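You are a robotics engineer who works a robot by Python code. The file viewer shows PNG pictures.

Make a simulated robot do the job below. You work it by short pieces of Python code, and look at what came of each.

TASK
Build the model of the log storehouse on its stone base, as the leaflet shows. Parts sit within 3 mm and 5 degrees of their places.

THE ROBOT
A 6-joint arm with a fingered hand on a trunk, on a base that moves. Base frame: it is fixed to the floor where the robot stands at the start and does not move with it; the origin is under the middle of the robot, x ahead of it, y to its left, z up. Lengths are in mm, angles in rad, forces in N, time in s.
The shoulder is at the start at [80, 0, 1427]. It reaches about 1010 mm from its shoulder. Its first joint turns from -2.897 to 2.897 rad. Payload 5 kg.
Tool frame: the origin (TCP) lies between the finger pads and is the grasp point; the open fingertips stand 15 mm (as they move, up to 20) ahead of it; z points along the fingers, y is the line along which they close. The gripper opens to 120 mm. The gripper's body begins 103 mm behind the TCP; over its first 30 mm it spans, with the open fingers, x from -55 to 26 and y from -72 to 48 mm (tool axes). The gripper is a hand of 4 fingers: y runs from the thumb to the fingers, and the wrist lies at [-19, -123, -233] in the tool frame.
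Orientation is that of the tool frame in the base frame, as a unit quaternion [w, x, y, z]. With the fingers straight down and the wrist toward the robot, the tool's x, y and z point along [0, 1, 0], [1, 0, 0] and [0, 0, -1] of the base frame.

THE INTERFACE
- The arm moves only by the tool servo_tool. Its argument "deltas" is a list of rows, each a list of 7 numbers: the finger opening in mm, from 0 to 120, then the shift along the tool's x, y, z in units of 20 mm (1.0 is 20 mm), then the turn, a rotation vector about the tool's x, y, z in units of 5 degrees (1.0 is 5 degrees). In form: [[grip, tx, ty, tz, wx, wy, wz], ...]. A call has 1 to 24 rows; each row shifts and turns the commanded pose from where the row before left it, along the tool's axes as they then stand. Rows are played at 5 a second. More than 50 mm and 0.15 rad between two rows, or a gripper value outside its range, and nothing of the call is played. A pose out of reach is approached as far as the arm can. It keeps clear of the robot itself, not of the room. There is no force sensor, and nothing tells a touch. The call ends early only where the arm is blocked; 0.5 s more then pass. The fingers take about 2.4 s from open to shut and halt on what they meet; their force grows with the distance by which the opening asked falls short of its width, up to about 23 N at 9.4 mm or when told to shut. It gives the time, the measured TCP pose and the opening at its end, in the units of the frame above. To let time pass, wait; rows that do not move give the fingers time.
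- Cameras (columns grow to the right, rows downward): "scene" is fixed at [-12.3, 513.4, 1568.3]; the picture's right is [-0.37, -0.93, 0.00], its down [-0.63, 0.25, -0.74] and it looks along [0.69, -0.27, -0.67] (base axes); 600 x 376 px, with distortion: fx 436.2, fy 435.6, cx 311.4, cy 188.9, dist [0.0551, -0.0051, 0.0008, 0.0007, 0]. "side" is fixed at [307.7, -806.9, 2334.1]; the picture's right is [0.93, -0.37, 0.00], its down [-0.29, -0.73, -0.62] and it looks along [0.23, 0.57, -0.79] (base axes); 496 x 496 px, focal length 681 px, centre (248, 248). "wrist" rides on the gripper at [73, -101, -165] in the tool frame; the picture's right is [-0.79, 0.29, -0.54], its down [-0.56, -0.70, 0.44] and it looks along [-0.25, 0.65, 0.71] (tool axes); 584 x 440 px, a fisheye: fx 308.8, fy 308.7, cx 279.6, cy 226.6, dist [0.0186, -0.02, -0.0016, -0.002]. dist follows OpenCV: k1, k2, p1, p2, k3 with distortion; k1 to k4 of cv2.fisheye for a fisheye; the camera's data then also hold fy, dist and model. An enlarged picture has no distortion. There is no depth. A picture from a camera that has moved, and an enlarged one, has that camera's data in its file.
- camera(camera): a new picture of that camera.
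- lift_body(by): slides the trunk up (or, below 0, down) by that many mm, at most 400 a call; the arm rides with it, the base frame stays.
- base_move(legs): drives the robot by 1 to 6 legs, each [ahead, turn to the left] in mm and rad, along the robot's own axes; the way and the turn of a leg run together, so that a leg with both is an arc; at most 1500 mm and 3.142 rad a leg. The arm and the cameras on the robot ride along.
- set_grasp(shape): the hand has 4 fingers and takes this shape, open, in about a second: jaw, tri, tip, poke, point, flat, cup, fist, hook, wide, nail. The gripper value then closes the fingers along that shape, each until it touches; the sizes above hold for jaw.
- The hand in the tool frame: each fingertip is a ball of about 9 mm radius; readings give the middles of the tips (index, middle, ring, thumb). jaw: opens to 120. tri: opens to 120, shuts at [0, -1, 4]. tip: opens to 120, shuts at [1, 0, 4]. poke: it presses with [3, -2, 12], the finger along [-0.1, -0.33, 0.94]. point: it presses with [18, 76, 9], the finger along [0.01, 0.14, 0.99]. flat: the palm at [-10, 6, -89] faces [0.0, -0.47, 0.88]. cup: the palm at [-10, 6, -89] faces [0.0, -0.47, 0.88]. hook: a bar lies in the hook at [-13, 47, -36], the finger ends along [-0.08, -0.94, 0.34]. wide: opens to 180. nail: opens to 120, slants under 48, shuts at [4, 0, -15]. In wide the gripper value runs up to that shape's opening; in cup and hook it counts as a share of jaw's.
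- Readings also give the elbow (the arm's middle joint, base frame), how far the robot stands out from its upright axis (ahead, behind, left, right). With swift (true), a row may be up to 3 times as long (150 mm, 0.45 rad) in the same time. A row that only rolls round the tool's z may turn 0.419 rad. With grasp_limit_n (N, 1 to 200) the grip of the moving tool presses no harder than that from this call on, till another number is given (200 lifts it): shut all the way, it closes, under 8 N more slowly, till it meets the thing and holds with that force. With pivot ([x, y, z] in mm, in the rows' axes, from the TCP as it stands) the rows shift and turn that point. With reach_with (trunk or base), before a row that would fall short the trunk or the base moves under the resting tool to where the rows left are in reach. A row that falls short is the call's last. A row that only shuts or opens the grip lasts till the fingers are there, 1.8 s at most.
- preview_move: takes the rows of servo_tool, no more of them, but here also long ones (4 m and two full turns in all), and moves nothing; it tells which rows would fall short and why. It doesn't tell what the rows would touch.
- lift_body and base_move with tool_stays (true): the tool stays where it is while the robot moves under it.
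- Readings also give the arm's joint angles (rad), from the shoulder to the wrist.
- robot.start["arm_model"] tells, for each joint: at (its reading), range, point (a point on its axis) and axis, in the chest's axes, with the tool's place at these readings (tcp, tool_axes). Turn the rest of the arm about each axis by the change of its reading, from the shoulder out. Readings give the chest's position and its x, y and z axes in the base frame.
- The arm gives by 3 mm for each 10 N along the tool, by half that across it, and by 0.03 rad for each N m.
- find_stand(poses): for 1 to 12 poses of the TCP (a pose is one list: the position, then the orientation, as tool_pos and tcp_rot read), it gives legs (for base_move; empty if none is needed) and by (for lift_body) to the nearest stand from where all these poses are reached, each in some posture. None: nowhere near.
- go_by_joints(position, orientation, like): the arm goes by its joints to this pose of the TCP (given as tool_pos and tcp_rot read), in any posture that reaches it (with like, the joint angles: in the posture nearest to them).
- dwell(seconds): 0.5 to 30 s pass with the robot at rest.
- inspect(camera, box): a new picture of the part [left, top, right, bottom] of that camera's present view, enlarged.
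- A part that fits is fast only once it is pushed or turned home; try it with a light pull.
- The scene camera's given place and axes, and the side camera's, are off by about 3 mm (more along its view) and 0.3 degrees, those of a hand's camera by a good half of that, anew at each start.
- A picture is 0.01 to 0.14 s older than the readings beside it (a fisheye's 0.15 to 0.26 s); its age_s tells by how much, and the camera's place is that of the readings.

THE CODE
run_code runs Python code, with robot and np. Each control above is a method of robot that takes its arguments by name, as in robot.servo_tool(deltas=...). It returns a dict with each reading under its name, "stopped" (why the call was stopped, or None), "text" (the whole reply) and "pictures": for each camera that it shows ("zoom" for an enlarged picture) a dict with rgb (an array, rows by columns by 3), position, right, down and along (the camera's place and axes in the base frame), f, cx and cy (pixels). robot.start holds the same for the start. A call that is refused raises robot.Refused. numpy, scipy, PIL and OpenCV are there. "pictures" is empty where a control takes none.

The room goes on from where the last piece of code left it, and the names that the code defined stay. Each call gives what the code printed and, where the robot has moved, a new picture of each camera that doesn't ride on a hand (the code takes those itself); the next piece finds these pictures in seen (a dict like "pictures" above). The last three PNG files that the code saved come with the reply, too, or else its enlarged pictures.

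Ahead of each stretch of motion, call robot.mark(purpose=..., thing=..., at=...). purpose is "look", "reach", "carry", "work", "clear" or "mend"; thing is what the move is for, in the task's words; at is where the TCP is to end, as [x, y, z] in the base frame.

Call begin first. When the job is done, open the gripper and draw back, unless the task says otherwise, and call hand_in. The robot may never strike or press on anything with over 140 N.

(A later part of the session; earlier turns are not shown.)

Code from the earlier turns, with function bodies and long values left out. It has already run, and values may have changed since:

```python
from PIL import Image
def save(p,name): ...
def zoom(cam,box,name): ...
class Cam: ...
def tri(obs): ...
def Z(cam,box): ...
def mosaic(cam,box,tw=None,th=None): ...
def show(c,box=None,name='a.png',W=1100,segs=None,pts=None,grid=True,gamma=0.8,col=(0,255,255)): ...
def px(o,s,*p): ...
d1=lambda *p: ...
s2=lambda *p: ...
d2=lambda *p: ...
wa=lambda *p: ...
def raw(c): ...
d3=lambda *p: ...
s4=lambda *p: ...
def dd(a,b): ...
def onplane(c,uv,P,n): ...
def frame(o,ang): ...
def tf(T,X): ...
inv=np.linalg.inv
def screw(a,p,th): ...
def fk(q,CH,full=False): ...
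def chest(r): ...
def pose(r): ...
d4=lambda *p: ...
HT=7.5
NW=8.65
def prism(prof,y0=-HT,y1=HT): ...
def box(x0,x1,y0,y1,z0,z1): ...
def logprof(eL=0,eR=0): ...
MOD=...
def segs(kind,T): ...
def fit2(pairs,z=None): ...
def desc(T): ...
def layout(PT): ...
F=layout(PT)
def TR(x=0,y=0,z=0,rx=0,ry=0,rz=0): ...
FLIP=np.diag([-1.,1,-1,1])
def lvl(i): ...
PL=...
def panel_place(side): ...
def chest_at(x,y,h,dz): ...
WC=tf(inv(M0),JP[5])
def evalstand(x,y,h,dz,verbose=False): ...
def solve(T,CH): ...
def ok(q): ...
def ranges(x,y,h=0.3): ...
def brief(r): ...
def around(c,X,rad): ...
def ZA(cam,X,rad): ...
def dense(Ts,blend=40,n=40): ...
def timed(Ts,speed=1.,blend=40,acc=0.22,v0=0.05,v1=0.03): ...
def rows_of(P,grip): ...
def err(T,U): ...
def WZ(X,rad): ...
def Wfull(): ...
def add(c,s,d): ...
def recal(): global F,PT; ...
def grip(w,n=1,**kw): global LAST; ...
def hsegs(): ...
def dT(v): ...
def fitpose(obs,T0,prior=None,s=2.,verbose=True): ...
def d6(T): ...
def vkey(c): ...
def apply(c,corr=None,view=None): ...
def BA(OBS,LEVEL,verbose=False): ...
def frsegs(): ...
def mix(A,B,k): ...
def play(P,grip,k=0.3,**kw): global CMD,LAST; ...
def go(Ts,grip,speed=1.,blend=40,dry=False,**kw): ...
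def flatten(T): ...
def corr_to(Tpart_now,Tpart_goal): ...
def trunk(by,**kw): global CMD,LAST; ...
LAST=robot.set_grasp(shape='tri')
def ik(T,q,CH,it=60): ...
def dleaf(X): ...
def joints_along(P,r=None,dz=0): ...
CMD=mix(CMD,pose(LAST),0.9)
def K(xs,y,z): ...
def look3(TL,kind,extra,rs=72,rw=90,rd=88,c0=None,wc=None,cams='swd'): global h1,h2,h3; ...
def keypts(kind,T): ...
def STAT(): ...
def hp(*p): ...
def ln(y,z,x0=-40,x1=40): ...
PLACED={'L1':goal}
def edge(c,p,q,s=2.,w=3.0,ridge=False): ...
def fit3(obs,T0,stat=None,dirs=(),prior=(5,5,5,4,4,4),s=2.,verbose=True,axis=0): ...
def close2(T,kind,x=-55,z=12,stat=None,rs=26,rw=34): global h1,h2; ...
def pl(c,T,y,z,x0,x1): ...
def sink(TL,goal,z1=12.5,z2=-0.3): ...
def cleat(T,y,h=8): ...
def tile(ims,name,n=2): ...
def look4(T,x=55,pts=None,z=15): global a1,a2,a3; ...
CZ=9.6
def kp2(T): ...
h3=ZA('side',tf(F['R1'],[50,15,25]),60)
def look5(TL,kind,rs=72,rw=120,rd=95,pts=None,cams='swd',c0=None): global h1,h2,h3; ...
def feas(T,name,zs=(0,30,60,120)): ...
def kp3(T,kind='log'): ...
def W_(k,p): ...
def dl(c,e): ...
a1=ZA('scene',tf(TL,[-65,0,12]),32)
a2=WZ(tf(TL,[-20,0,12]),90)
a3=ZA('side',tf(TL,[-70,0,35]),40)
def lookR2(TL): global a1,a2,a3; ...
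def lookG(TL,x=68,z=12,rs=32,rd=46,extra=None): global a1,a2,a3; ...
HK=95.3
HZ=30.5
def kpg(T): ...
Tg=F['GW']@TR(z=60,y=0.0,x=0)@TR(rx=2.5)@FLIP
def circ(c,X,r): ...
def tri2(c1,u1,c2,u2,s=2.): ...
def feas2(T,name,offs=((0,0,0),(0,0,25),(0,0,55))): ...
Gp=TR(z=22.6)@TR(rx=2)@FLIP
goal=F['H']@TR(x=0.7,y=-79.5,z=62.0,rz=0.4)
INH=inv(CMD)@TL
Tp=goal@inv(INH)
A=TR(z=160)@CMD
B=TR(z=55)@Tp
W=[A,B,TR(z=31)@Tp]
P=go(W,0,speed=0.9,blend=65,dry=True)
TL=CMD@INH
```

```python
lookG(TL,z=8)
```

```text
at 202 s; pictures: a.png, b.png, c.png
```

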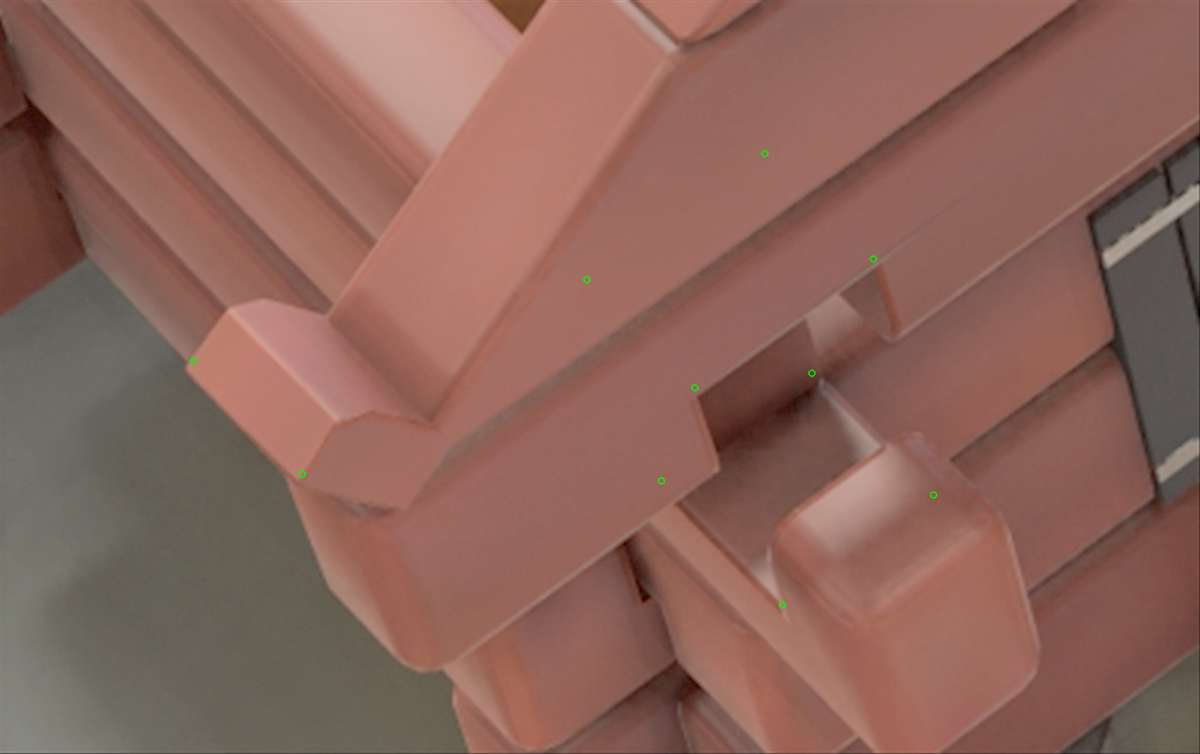

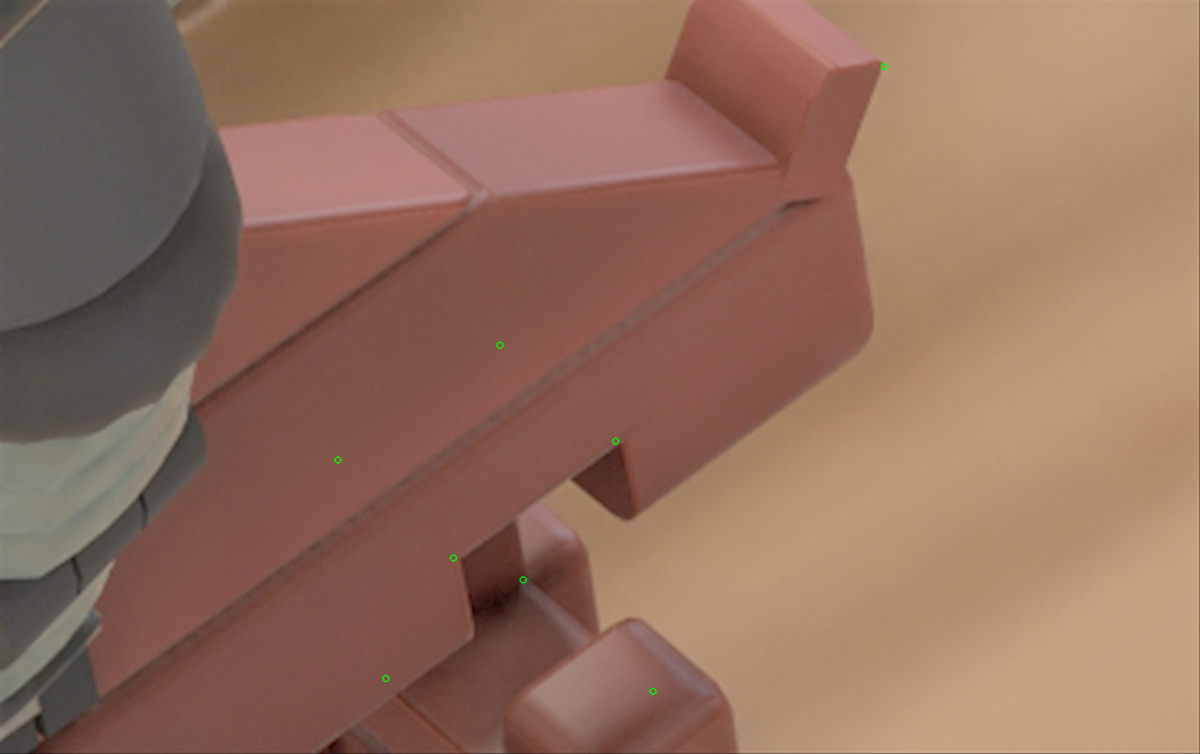

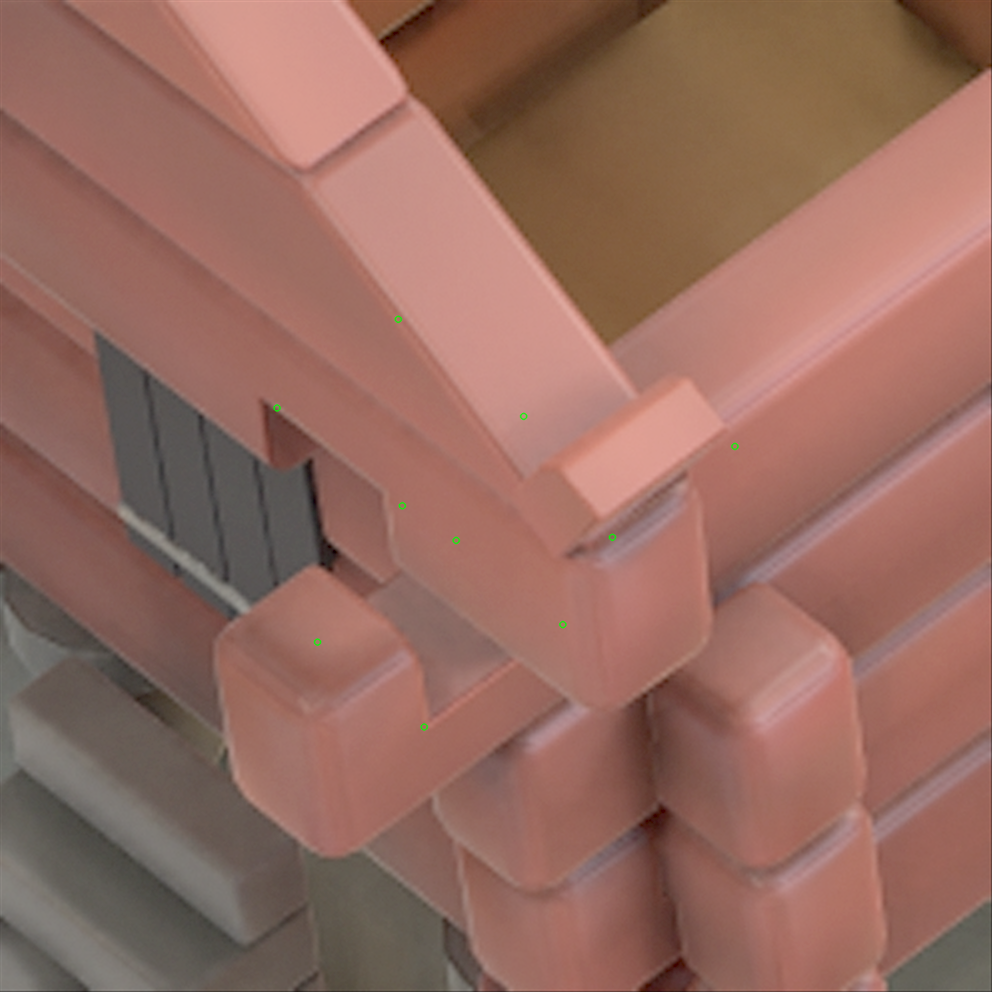

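```python
obs=[(a1,[([-55-NW,-HT,CZ],(695,393)),([-55+NW,-HT,CZ],(877,262)),([-HK,HT,HZ],(187,370)),([-HK,-HT,HZ],(302,478))]),
 (a2,[([55-NW,-HT,CZ],(461,558)),([55+NW,-HT,CZ],(622,441)),([HK,-HT,HZ],(881,63))]),
 (a3,[([55-NW,-HT,CZ],(264,398)),([55+NW,-HT,CZ],(386,492)),([HK,HT,HZ],(724,427)),([HK,-HT,HZ],(597,519))]),
 (h3,[([-55-NW,-HT,CZ],(300,405)),([-55+NW,-HT,CZ],(346,440)),([7.7,-HT,76.3],(467,361)),([-HK,-HT,HZ],(206,280))])]
TL1=fit3(obs,TL)
print(d6(inv(goal)@TL1), 'left',tf(inv(goal)@TL1,[-55,0,-2.7]),'right',tf(inv(goal)@TL1,[55,0,-2.7]))
```

```text
res [0.06 0.27 0.24 0.57 0.48 0.42 0.51 0.3  0.48 0.72 0.36 0.3  0.54 0.78 0.21] 
 sd [0.11 0.19 0.18 0.4  0.13 0.1 ] view [0. 0. 0. 0. 0. 0.]
xyz [-0.49 -1.51 32.13] rxyz [-1.99 -0.53 -0.14] left [-55.47  -1.47  28.92] right [54.53 -1.74 29.93]
at 202 s; pictures: none, as the robot has not moved
```

```python
TL=mix(TL1,TR(z=32.1)@goal,0.1)
P=[CMD]+[corr_to(TL,TR(z=z)@goal) for z in (29.5,26,22,18,15,14)]
play(P,0,k=0.0)
TL=TR(z=14)@goal
lookG(TL)
```

```text
t 204.0 stop None pos [529.2, 482.0, 940.8] w 11.9 q [-1.312, 0.124, 0.0, 1.798, -0.538, -1.436, 0.834] trunk [-762.0, 78.0] base [220.5, 3.2, -0.006]
  tips [[10.7, 14.4, 5.0], [-10.4, 14.8, 3.2], [-32.6, -4.5, -77.3], [0.0, -15.2, 2.8]]
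  off aim: dp [-0.74  2.05 -0.04] drot(deg) [-0.08  0.03 -0.2 ]
at 204 s; pictures: scene, side, a.png, b.png, c.png
```

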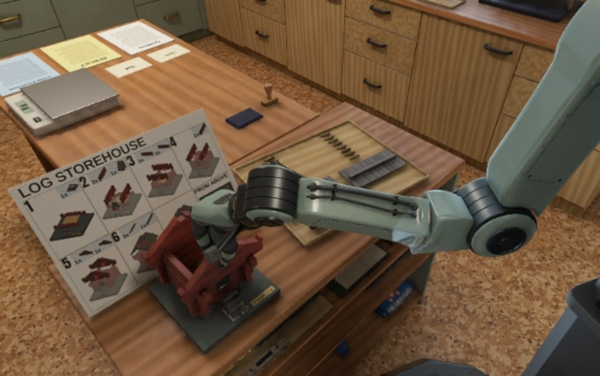

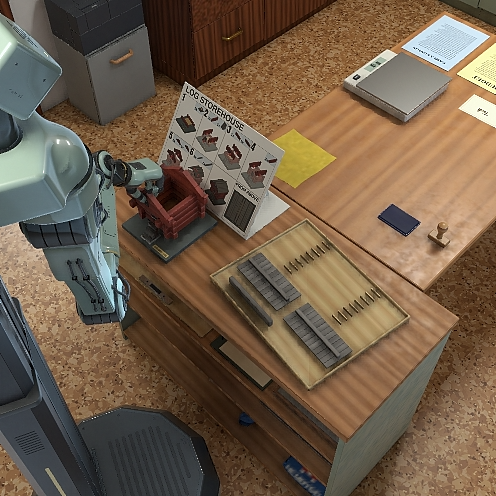

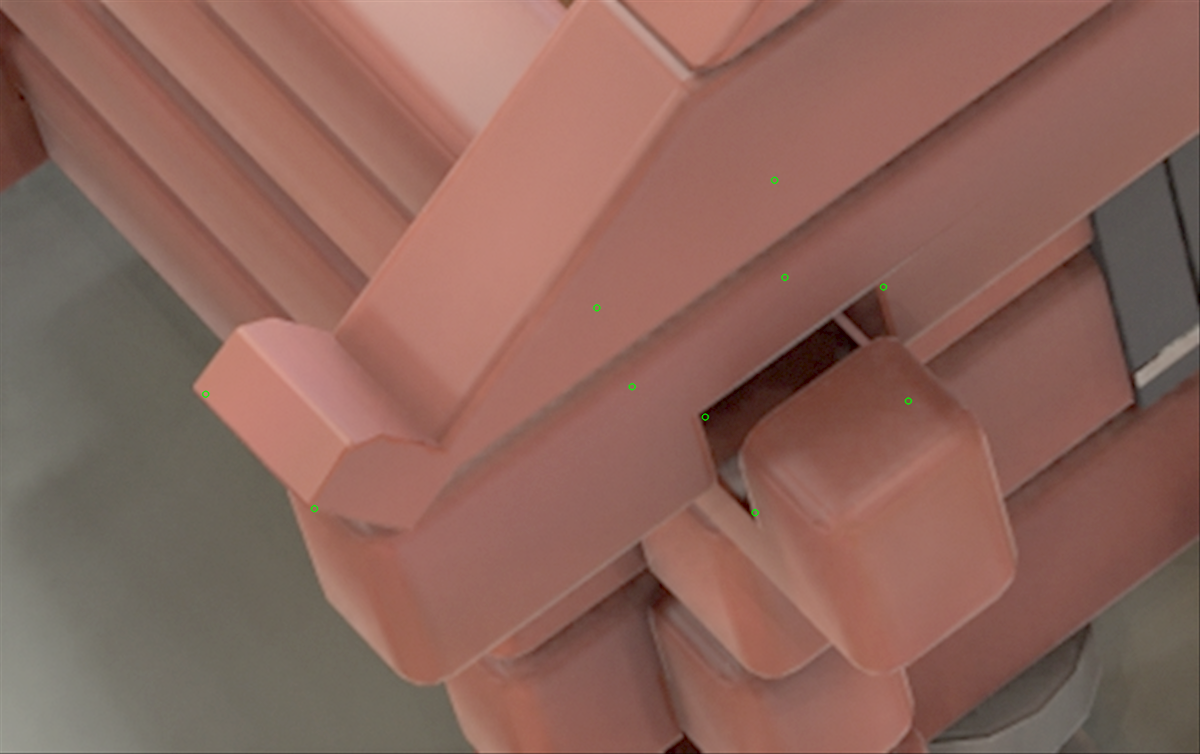

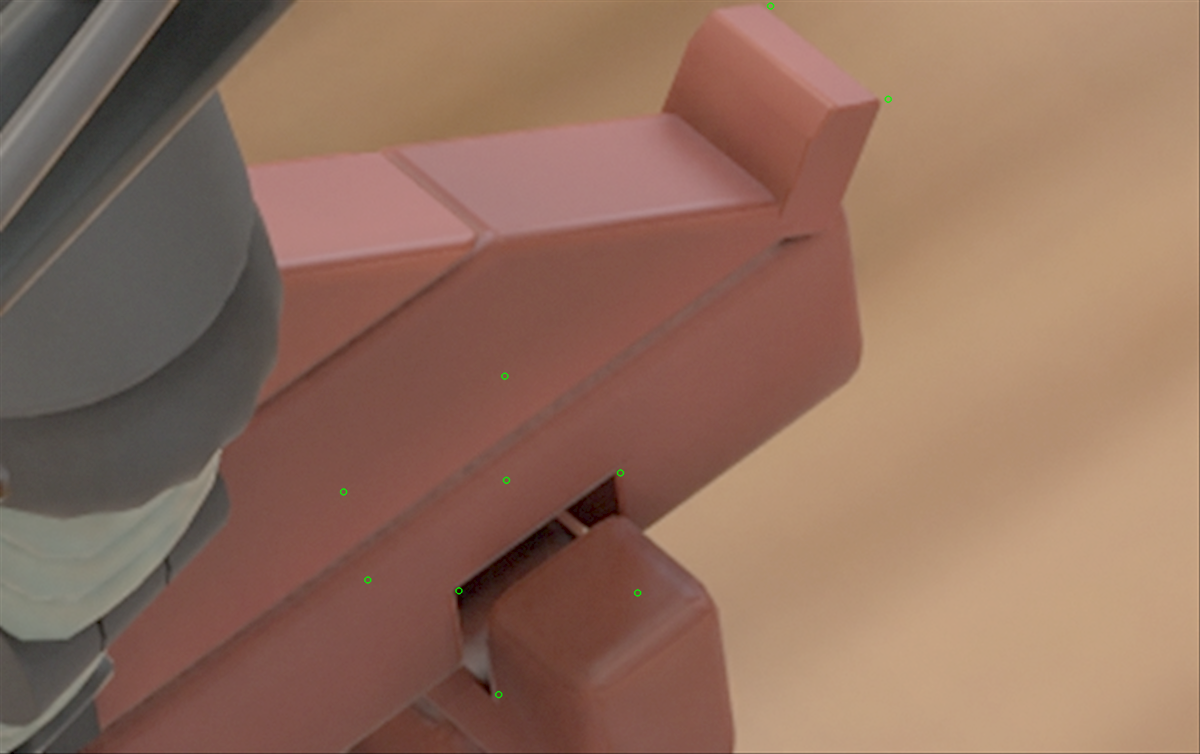

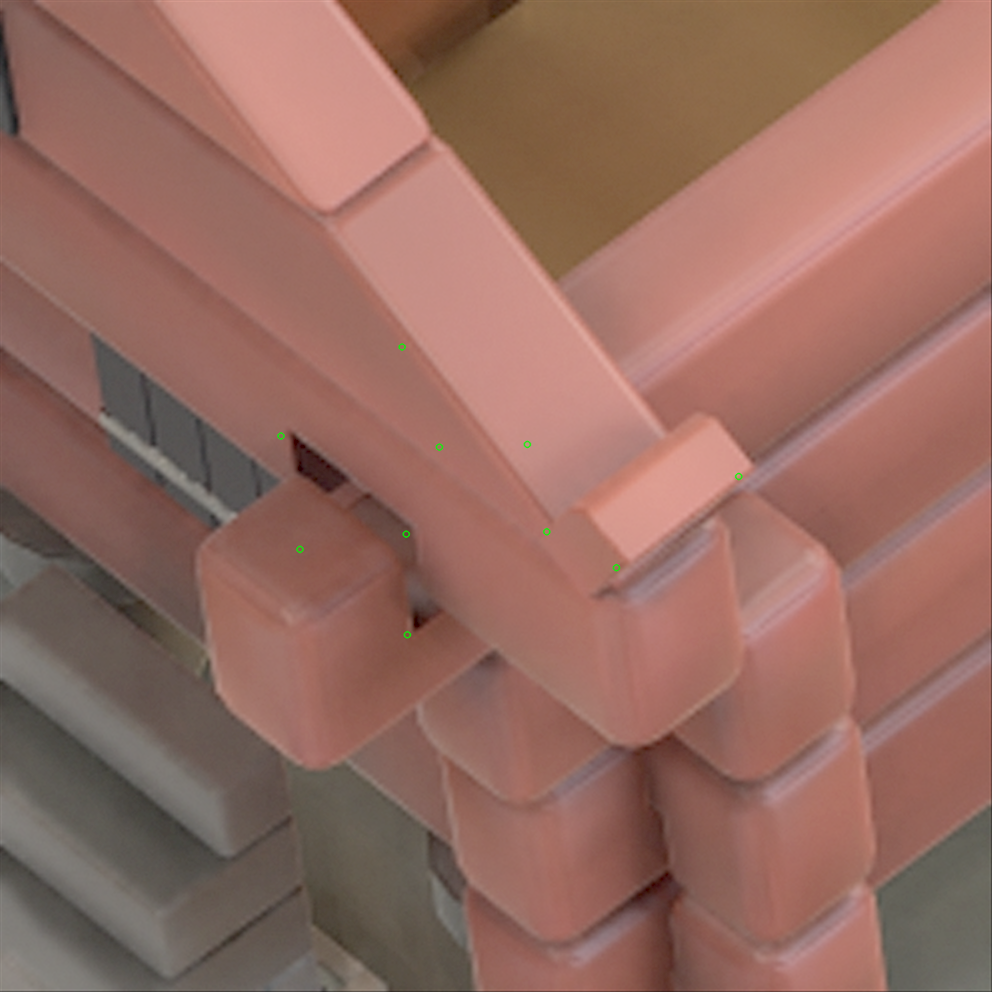

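```python
obs=[(a1,[([-55-NW,-HT,CZ],(697,413)),([-55+NW,-HT,CZ],(877,284)),([-HK,HT,HZ],(194,388)),([-HK,-HT,HZ],(309,502))]),
 (a2,[([55-NW,-HT,CZ],(455,589)),([55+NW,-HT,CZ],(616,471)),([HK,-HT,HZ],(879,100))]),
 (a3,[([55-NW,-HT,CZ],(291,431)),([55+NW,-HT,CZ],(414,528)),([HK,HT,HZ],(752,467)),([HK,-HT,HZ],(626,562))])]
TL1=fit3(obs,TL,prior=(5,5,5,1,2,2))
print(d6(inv(goal)@TL1), 'left',tf(inv(goal)@TL1,[-55,0,-2.7]),'right',tf(inv(goal)@TL1,[55,0,-2.7]))
D=inv(goal)@TL1
if abs(D[0,3])<1.2 and abs(D[1,3])<2:
    TL=mix(TL1,TR(z=D[2,3])@goal,0.3)
    P=[CMD]+[corr_to(TL,TR(z=z)@goal) for z in (13,11,8.5,5.5,2.5,0.5,-0.6,-0.8)]
    play(P,0,k=0.0)
    TL=goal
    lookG(TL)
```

```text
res [0.09 0.12 0.33 0.21 0.39 0.36 0.42 0.21 0.21 0.6  0.09] 
 sd [0.21 0.29 0.34 0.57 0.26 0.2 ] view [0. 0. 0. 0. 0. 0.]
xyz [-0.07  0.93 13.54] rxyz [-0.44  0.04  0.04] left [-55.07   0.87  10.88] right [54.93  0.94 10.8 ]
t 205.7 stop None pos [529.5, 480.0, 926.7] w 13.1 q [-1.314, 0.113, 0.0, 1.77, -0.543, -1.401, 0.855] trunk [-762.0, 78.0] base [220.5, 3.2, -0.006]
  tips [[10.7, 14.4, 5.0], [-12.1, 14.4, 5.6], [-33.0, -4.6, -77.4], [0.9, -16.3, 2.7]]
  off aim: dp [0.44 0.46 0.21] drot(deg) [-0.18  0.32 -0.17]
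at 206 s; pictures: scene, side, a.png, b.png, c.png
```

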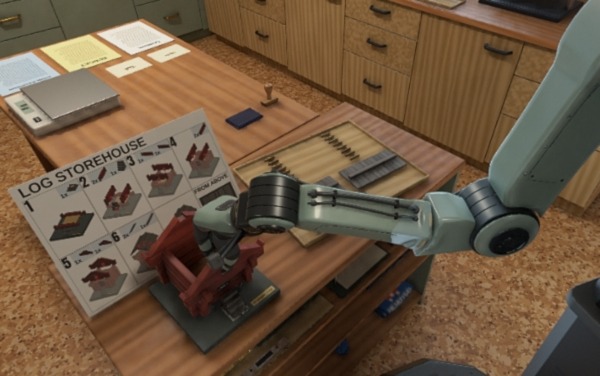

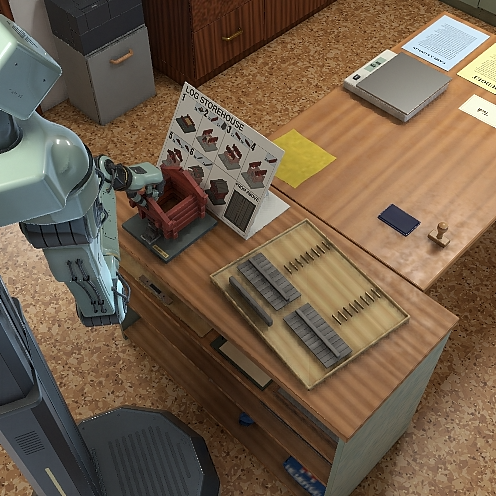

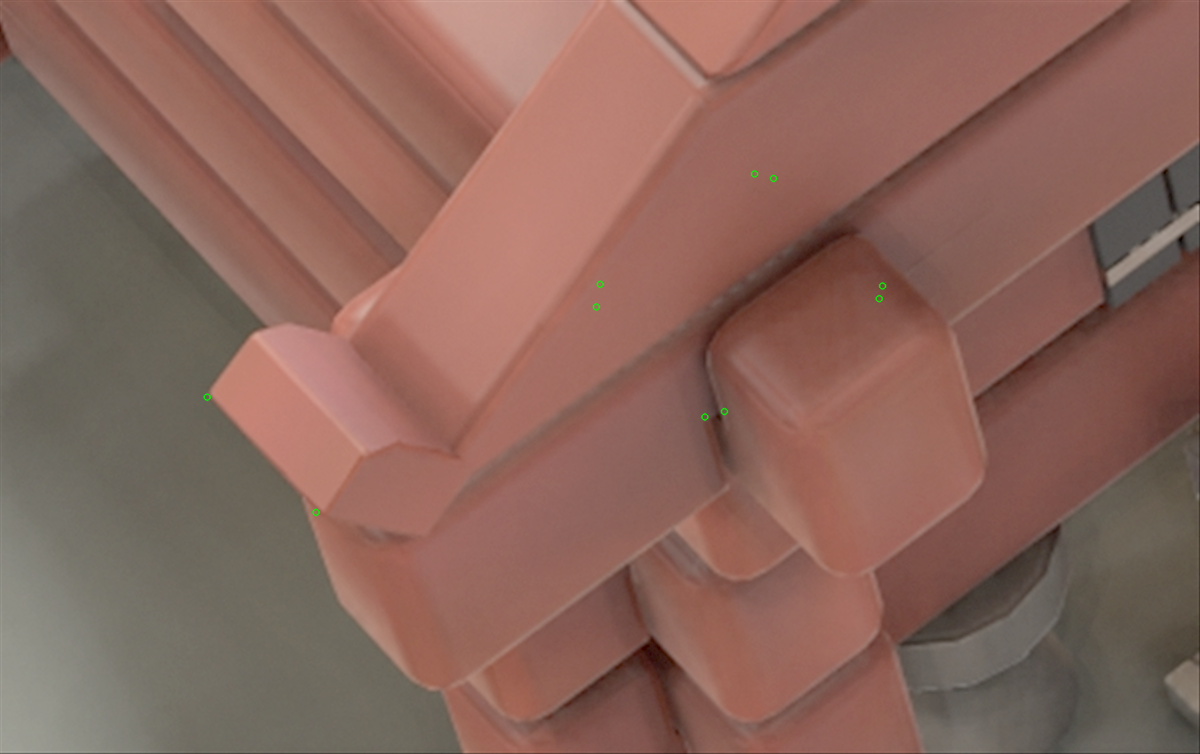

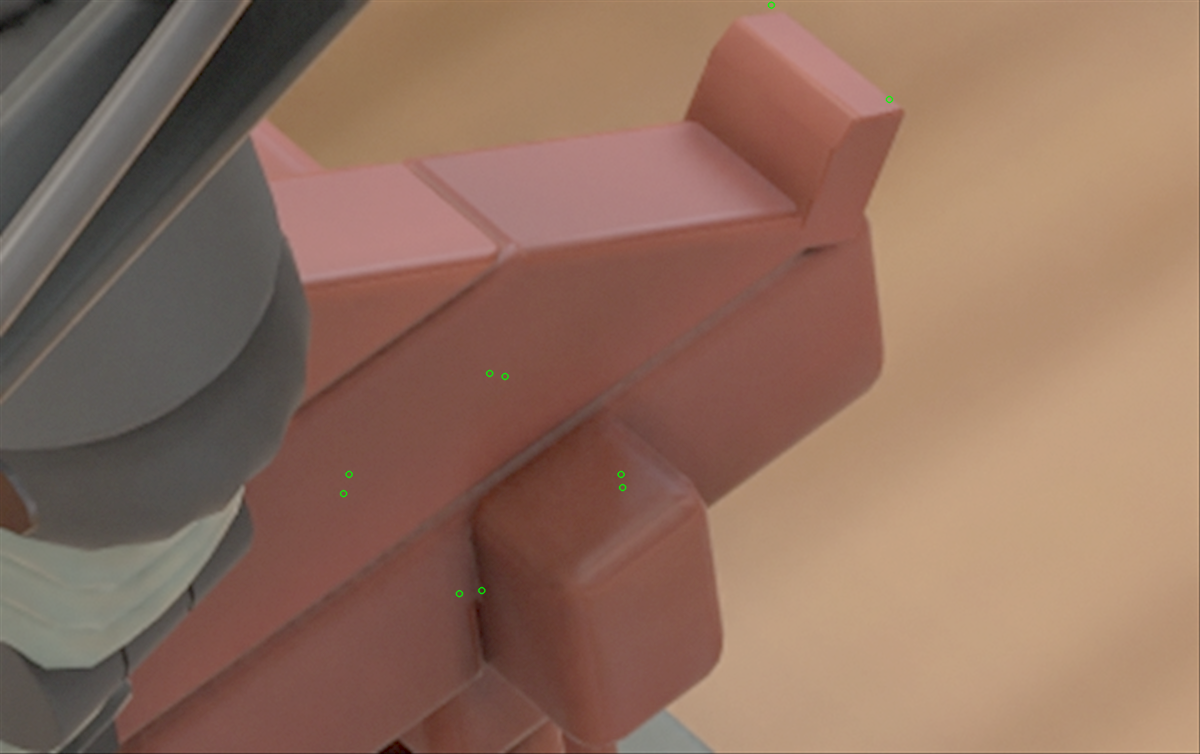

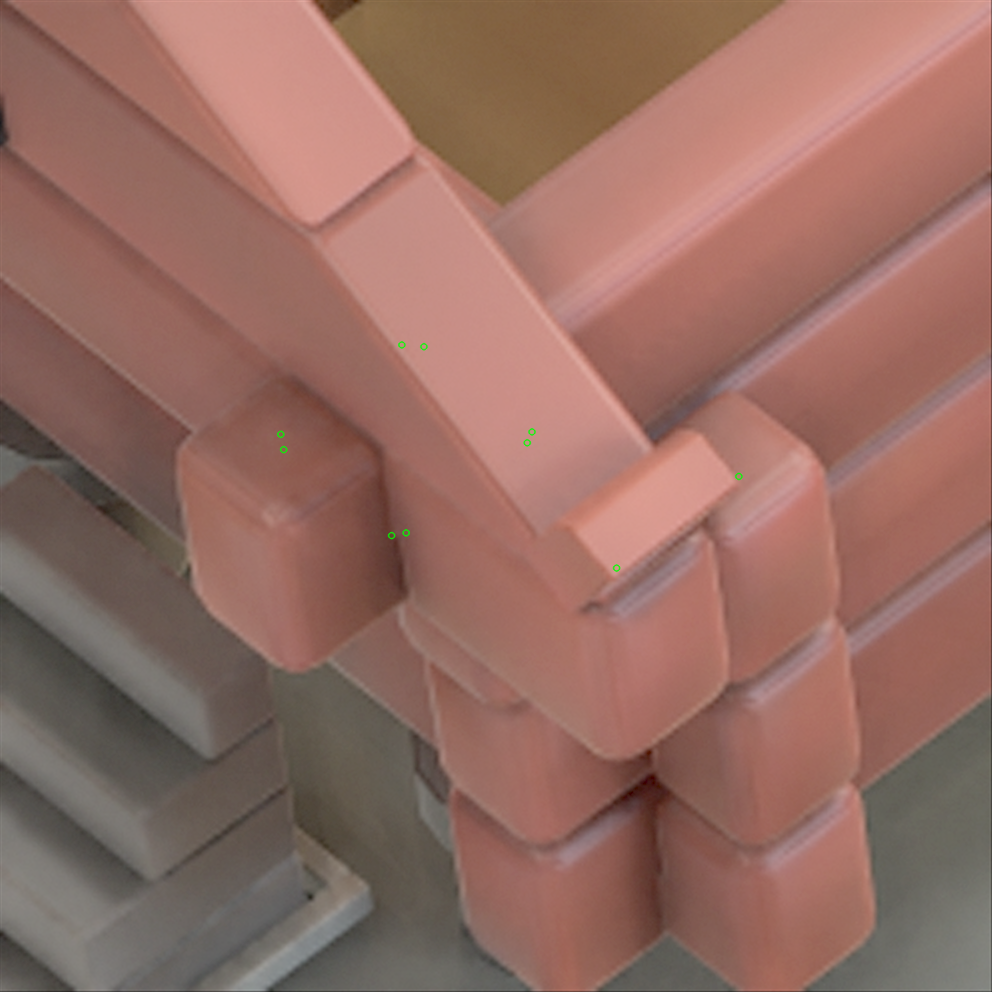

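```python
PLACED['GW']=goal.copy()
print(np.unique(MOD['ridge'].reshape(-1,3).round(1),axis=0))
r3=ZA('side',tf(F['RB'],[0,0,10]),105); show(r3,None,'a.png',992,grid=False,gamma=0.5,segs=segs('ridge',F['RB']))
r4=ZA('side',tf(F['RB'],[70,0,10]),40); show(r4,None,'b.png',992,grid=False,gamma=0.5)
r2=WZ(tf(F['RB'],[0,0,10]),110); show(r2,None,'c.png',1168,grid=False,gamma=0.5)
```

```text
[[-92.5  -6.5   0. ]
 [-92.5  -6.5  22. ]
 [-92.5   6.5   0. ]
 [-92.5   6.5  22. ]
 [ 92.5  -6.5   0. ]
 [ 92.5  -6.5  22. ]
 [ 92.5   6.5   0. ]
 [ 92.5   6.5  22. ]]
at 206 s; pictures: a.png, b.png, c.png
```

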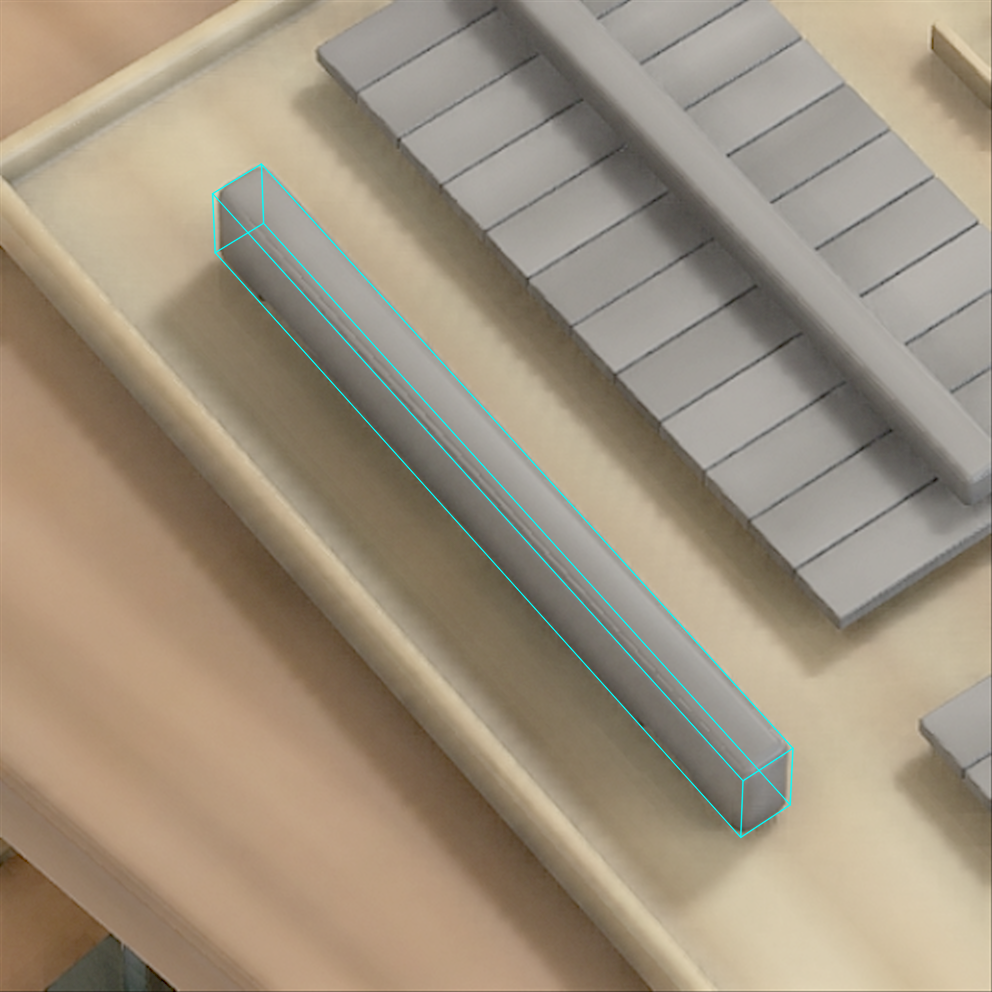

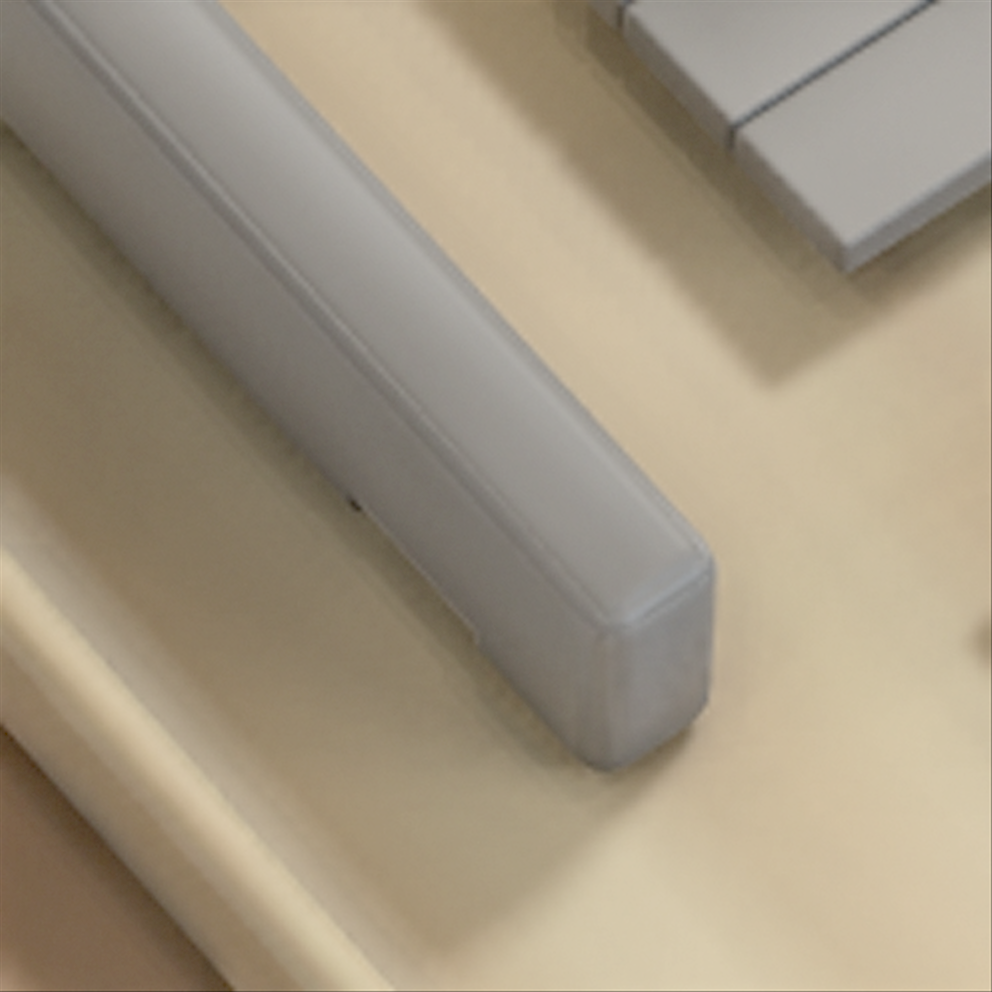

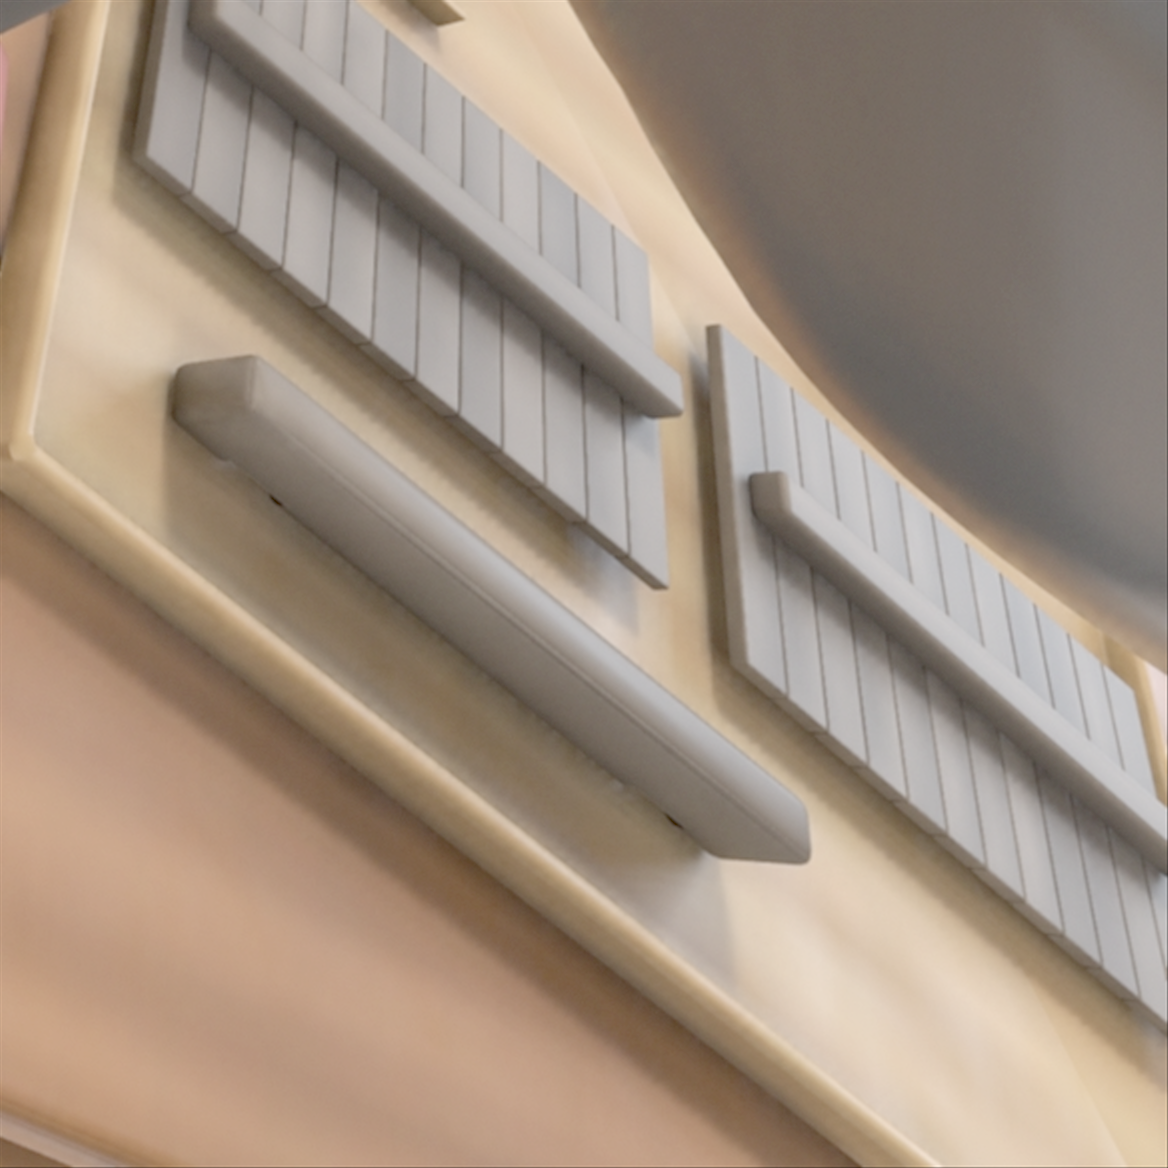

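```python
HELD=None
robot.mark(purpose='clear',thing='window gable',at=[float(v) for v in (TR(z=45)@CMD)[:3,3]])
grip(25)
Tg=F['RB']@TR(z=18,y=0.0,x=0)@TR(rx=2.0)@FLIP
robot.mark(purpose='reach',thing='ridge beam',at=[float(v) for v in Tg[:3,3]])
A=TR(z=48)@CMD; B=TR(z=100)@Tg
M=mix(A,B,0.35); M[2,3]=A[2,3]-8
W=[A,M,B,TR(z=36)@Tg]
P=go(W,0,speed=1.0,blend=22,dry=True)
for T in P: print(tf(inv(F['H']),T[:3,3]).round(0),end=' ')
play(P,lambda i,n:25,k=0.1)
look5(F['RB'],'ridge',rs=80,rd=115,rw=130,pts=tf(F['RB'],[[x,y,z] for x in (-92.5,92.5) for y in (-6.5,6.5) for z in (-2.7,22)]),c0=tf(F['RB'],[0,0,25]))
```

```text
t 207.1 stop None pos [529.4, 480.1, 926.6] w 24.6 q [-1.314, 0.113, 0.0, 1.77, -0.543, -1.401, 0.857] trunk [-762.0, 78.0] base [220.5, 3.2, -0.006]
  tips [[12.5, 20.6, 5.0], [-12.0, 21.1, 5.2], [-33.2, -8.4, -66.2], [0.0, -23.5, 2.8]]
rows 16 unreached 0 elbow 1.75..2.07 pitch -1.50..-0.91 roll 0.10..0.84 leaflet 194
[  2. -81. 121.] [  2. -81. 128.] [  2. -81. 146.] [ 16. -80. 167.] [ 54. -77. 165.] [100. -73. 163.] [145. -69. 155.] [188. -65. 139.] [231. -61. 122.] [274. -58. 106.] [313. -54.  91.] [346. -51.  79.] [367. -49.  60.] [370. -49.  38.] [370. -49.  21.] [370. -49.  10.] [370. -49.   6.] t 210.6 stop None pos [705.9, 156.3, 810.3] w 24.9 q [-0.361, -0.187, 0.0, 1.761, -0.08, -0.897, 0.126] trunk [-762.0, 78.0] base [220.5, 3.2, -0.006]
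  tips [[12.5, 20.6, 5.0], [-12.0, 21.1, 5.2], [-33.2, -7.3, -65.8], [0.0, -23.5, 2.8]]
  off aim: dp [-0.64  0.62 -0.97] drot(deg) [0.06 0.05 0.07]
at 211 s; pictures: scene, side, a.png, b.png, c.png
```

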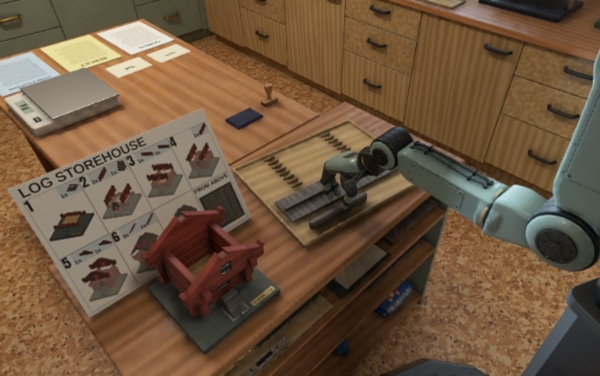

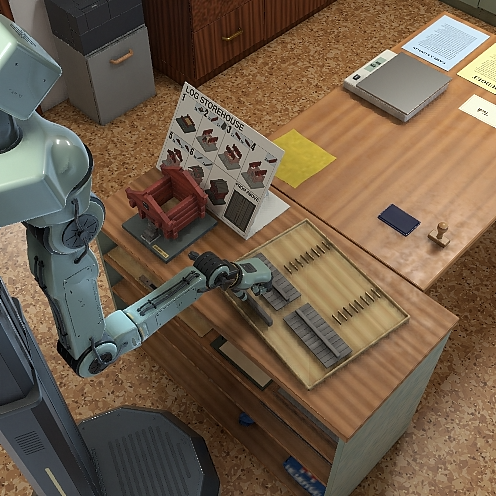

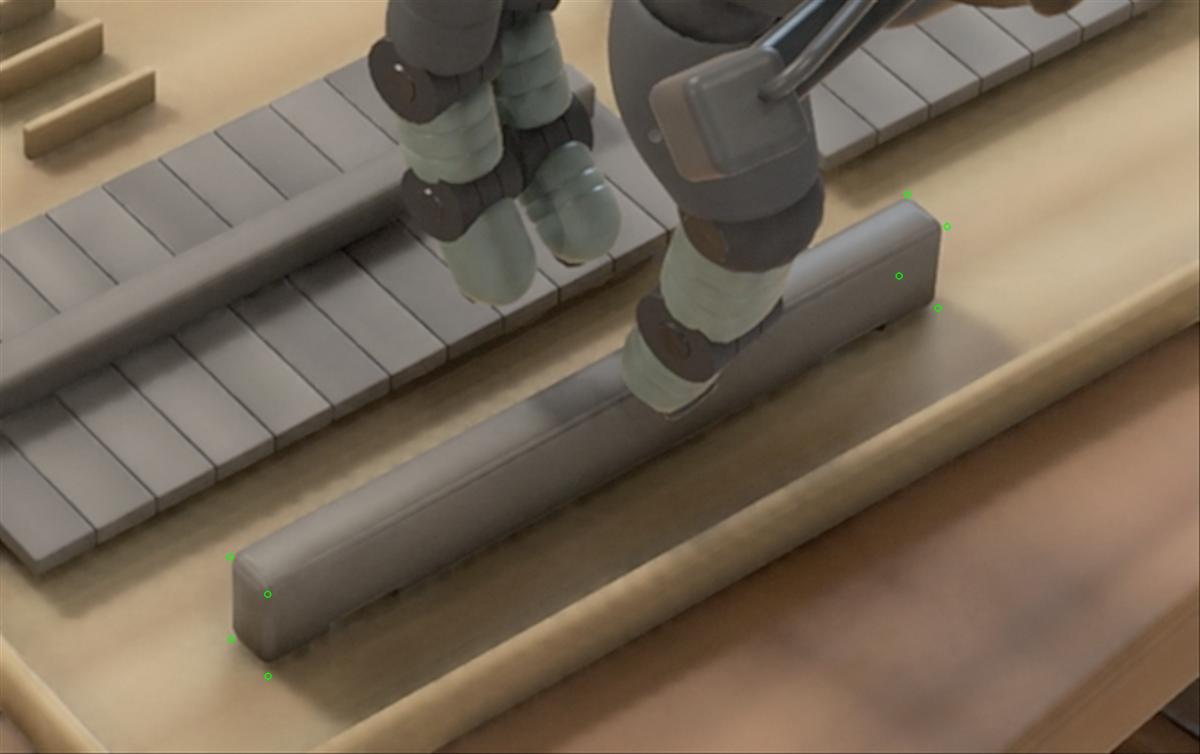

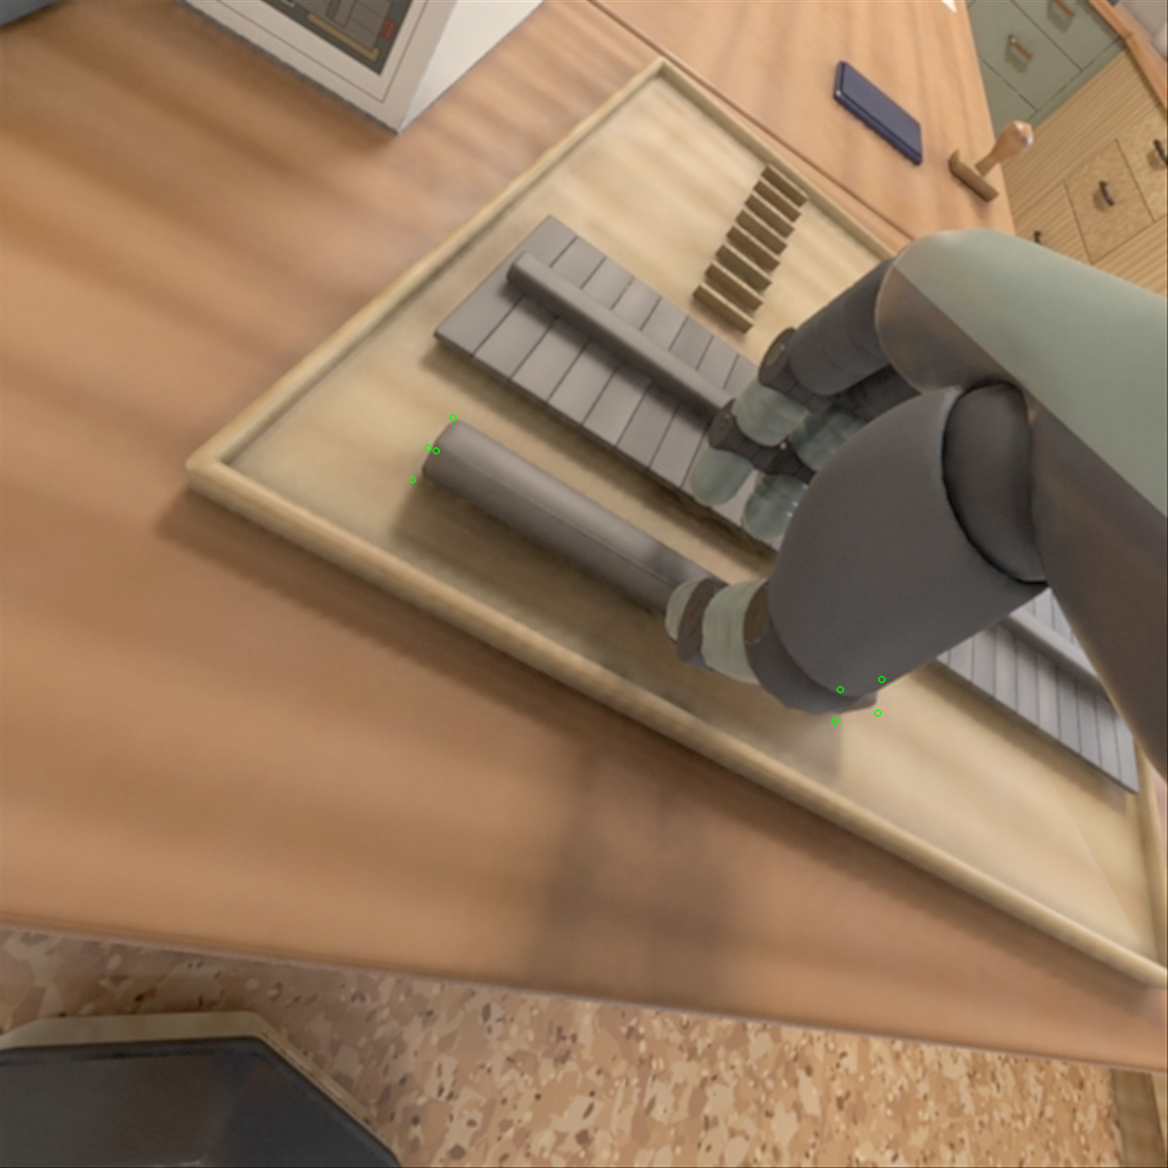

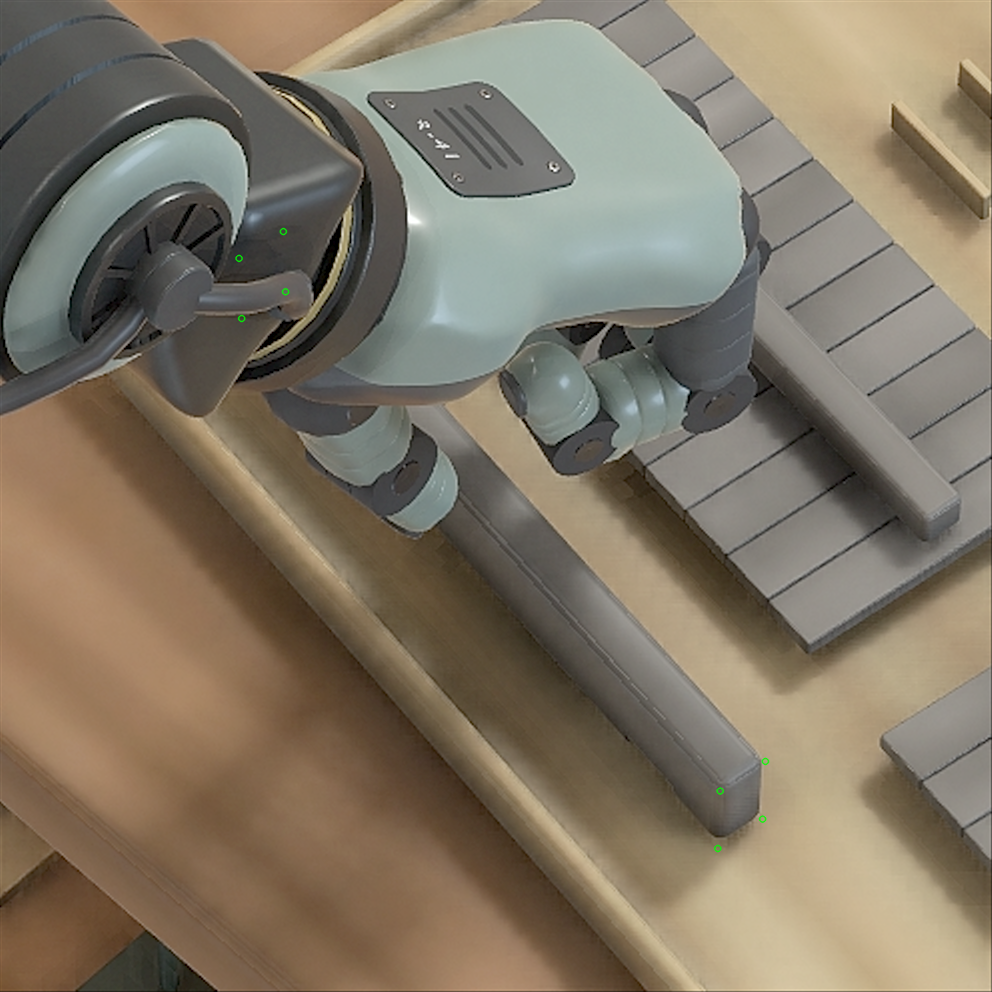

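```python
def kpt(T): return tf(T,[[s*7.7,y,z] for s in(-1,1) for z in(76.3,66.4) for y in(-HT,HT)])
pts=np.r_[kpt(PLACED['GP']),kpt(PLACED['GW'])]
b1=ZA('scene',tf(PLACED['GP'],[0,0,68]),24); b2=ZA('scene',tf(PLACED['GW'],[0,0,68]),24); b3=ZA('side',tf(PLACED['GP'],[0,0,68]),32); b4=ZA('side',tf(PLACED['GW'],[0,0,68]),32)
i1=show(b1,None,None,1200,grid=False,gamma=0.55,pts=pts); i2=show(b2,None,None,1200,grid=False,gamma=0.55,pts=pts)
Image.fromarray(np.r_[i1,i2]).save('a.png'); print(i1.shape)
show(b3,None,'b.png',992,grid=False,gamma=0.55,pts=pts); show(b4,None,'c.png',992,grid=False,gamma=0.55,pts=pts)
```

```text
(754, 1200, 3)
at 211 s; pictures: a.png, b.png, c.png
```

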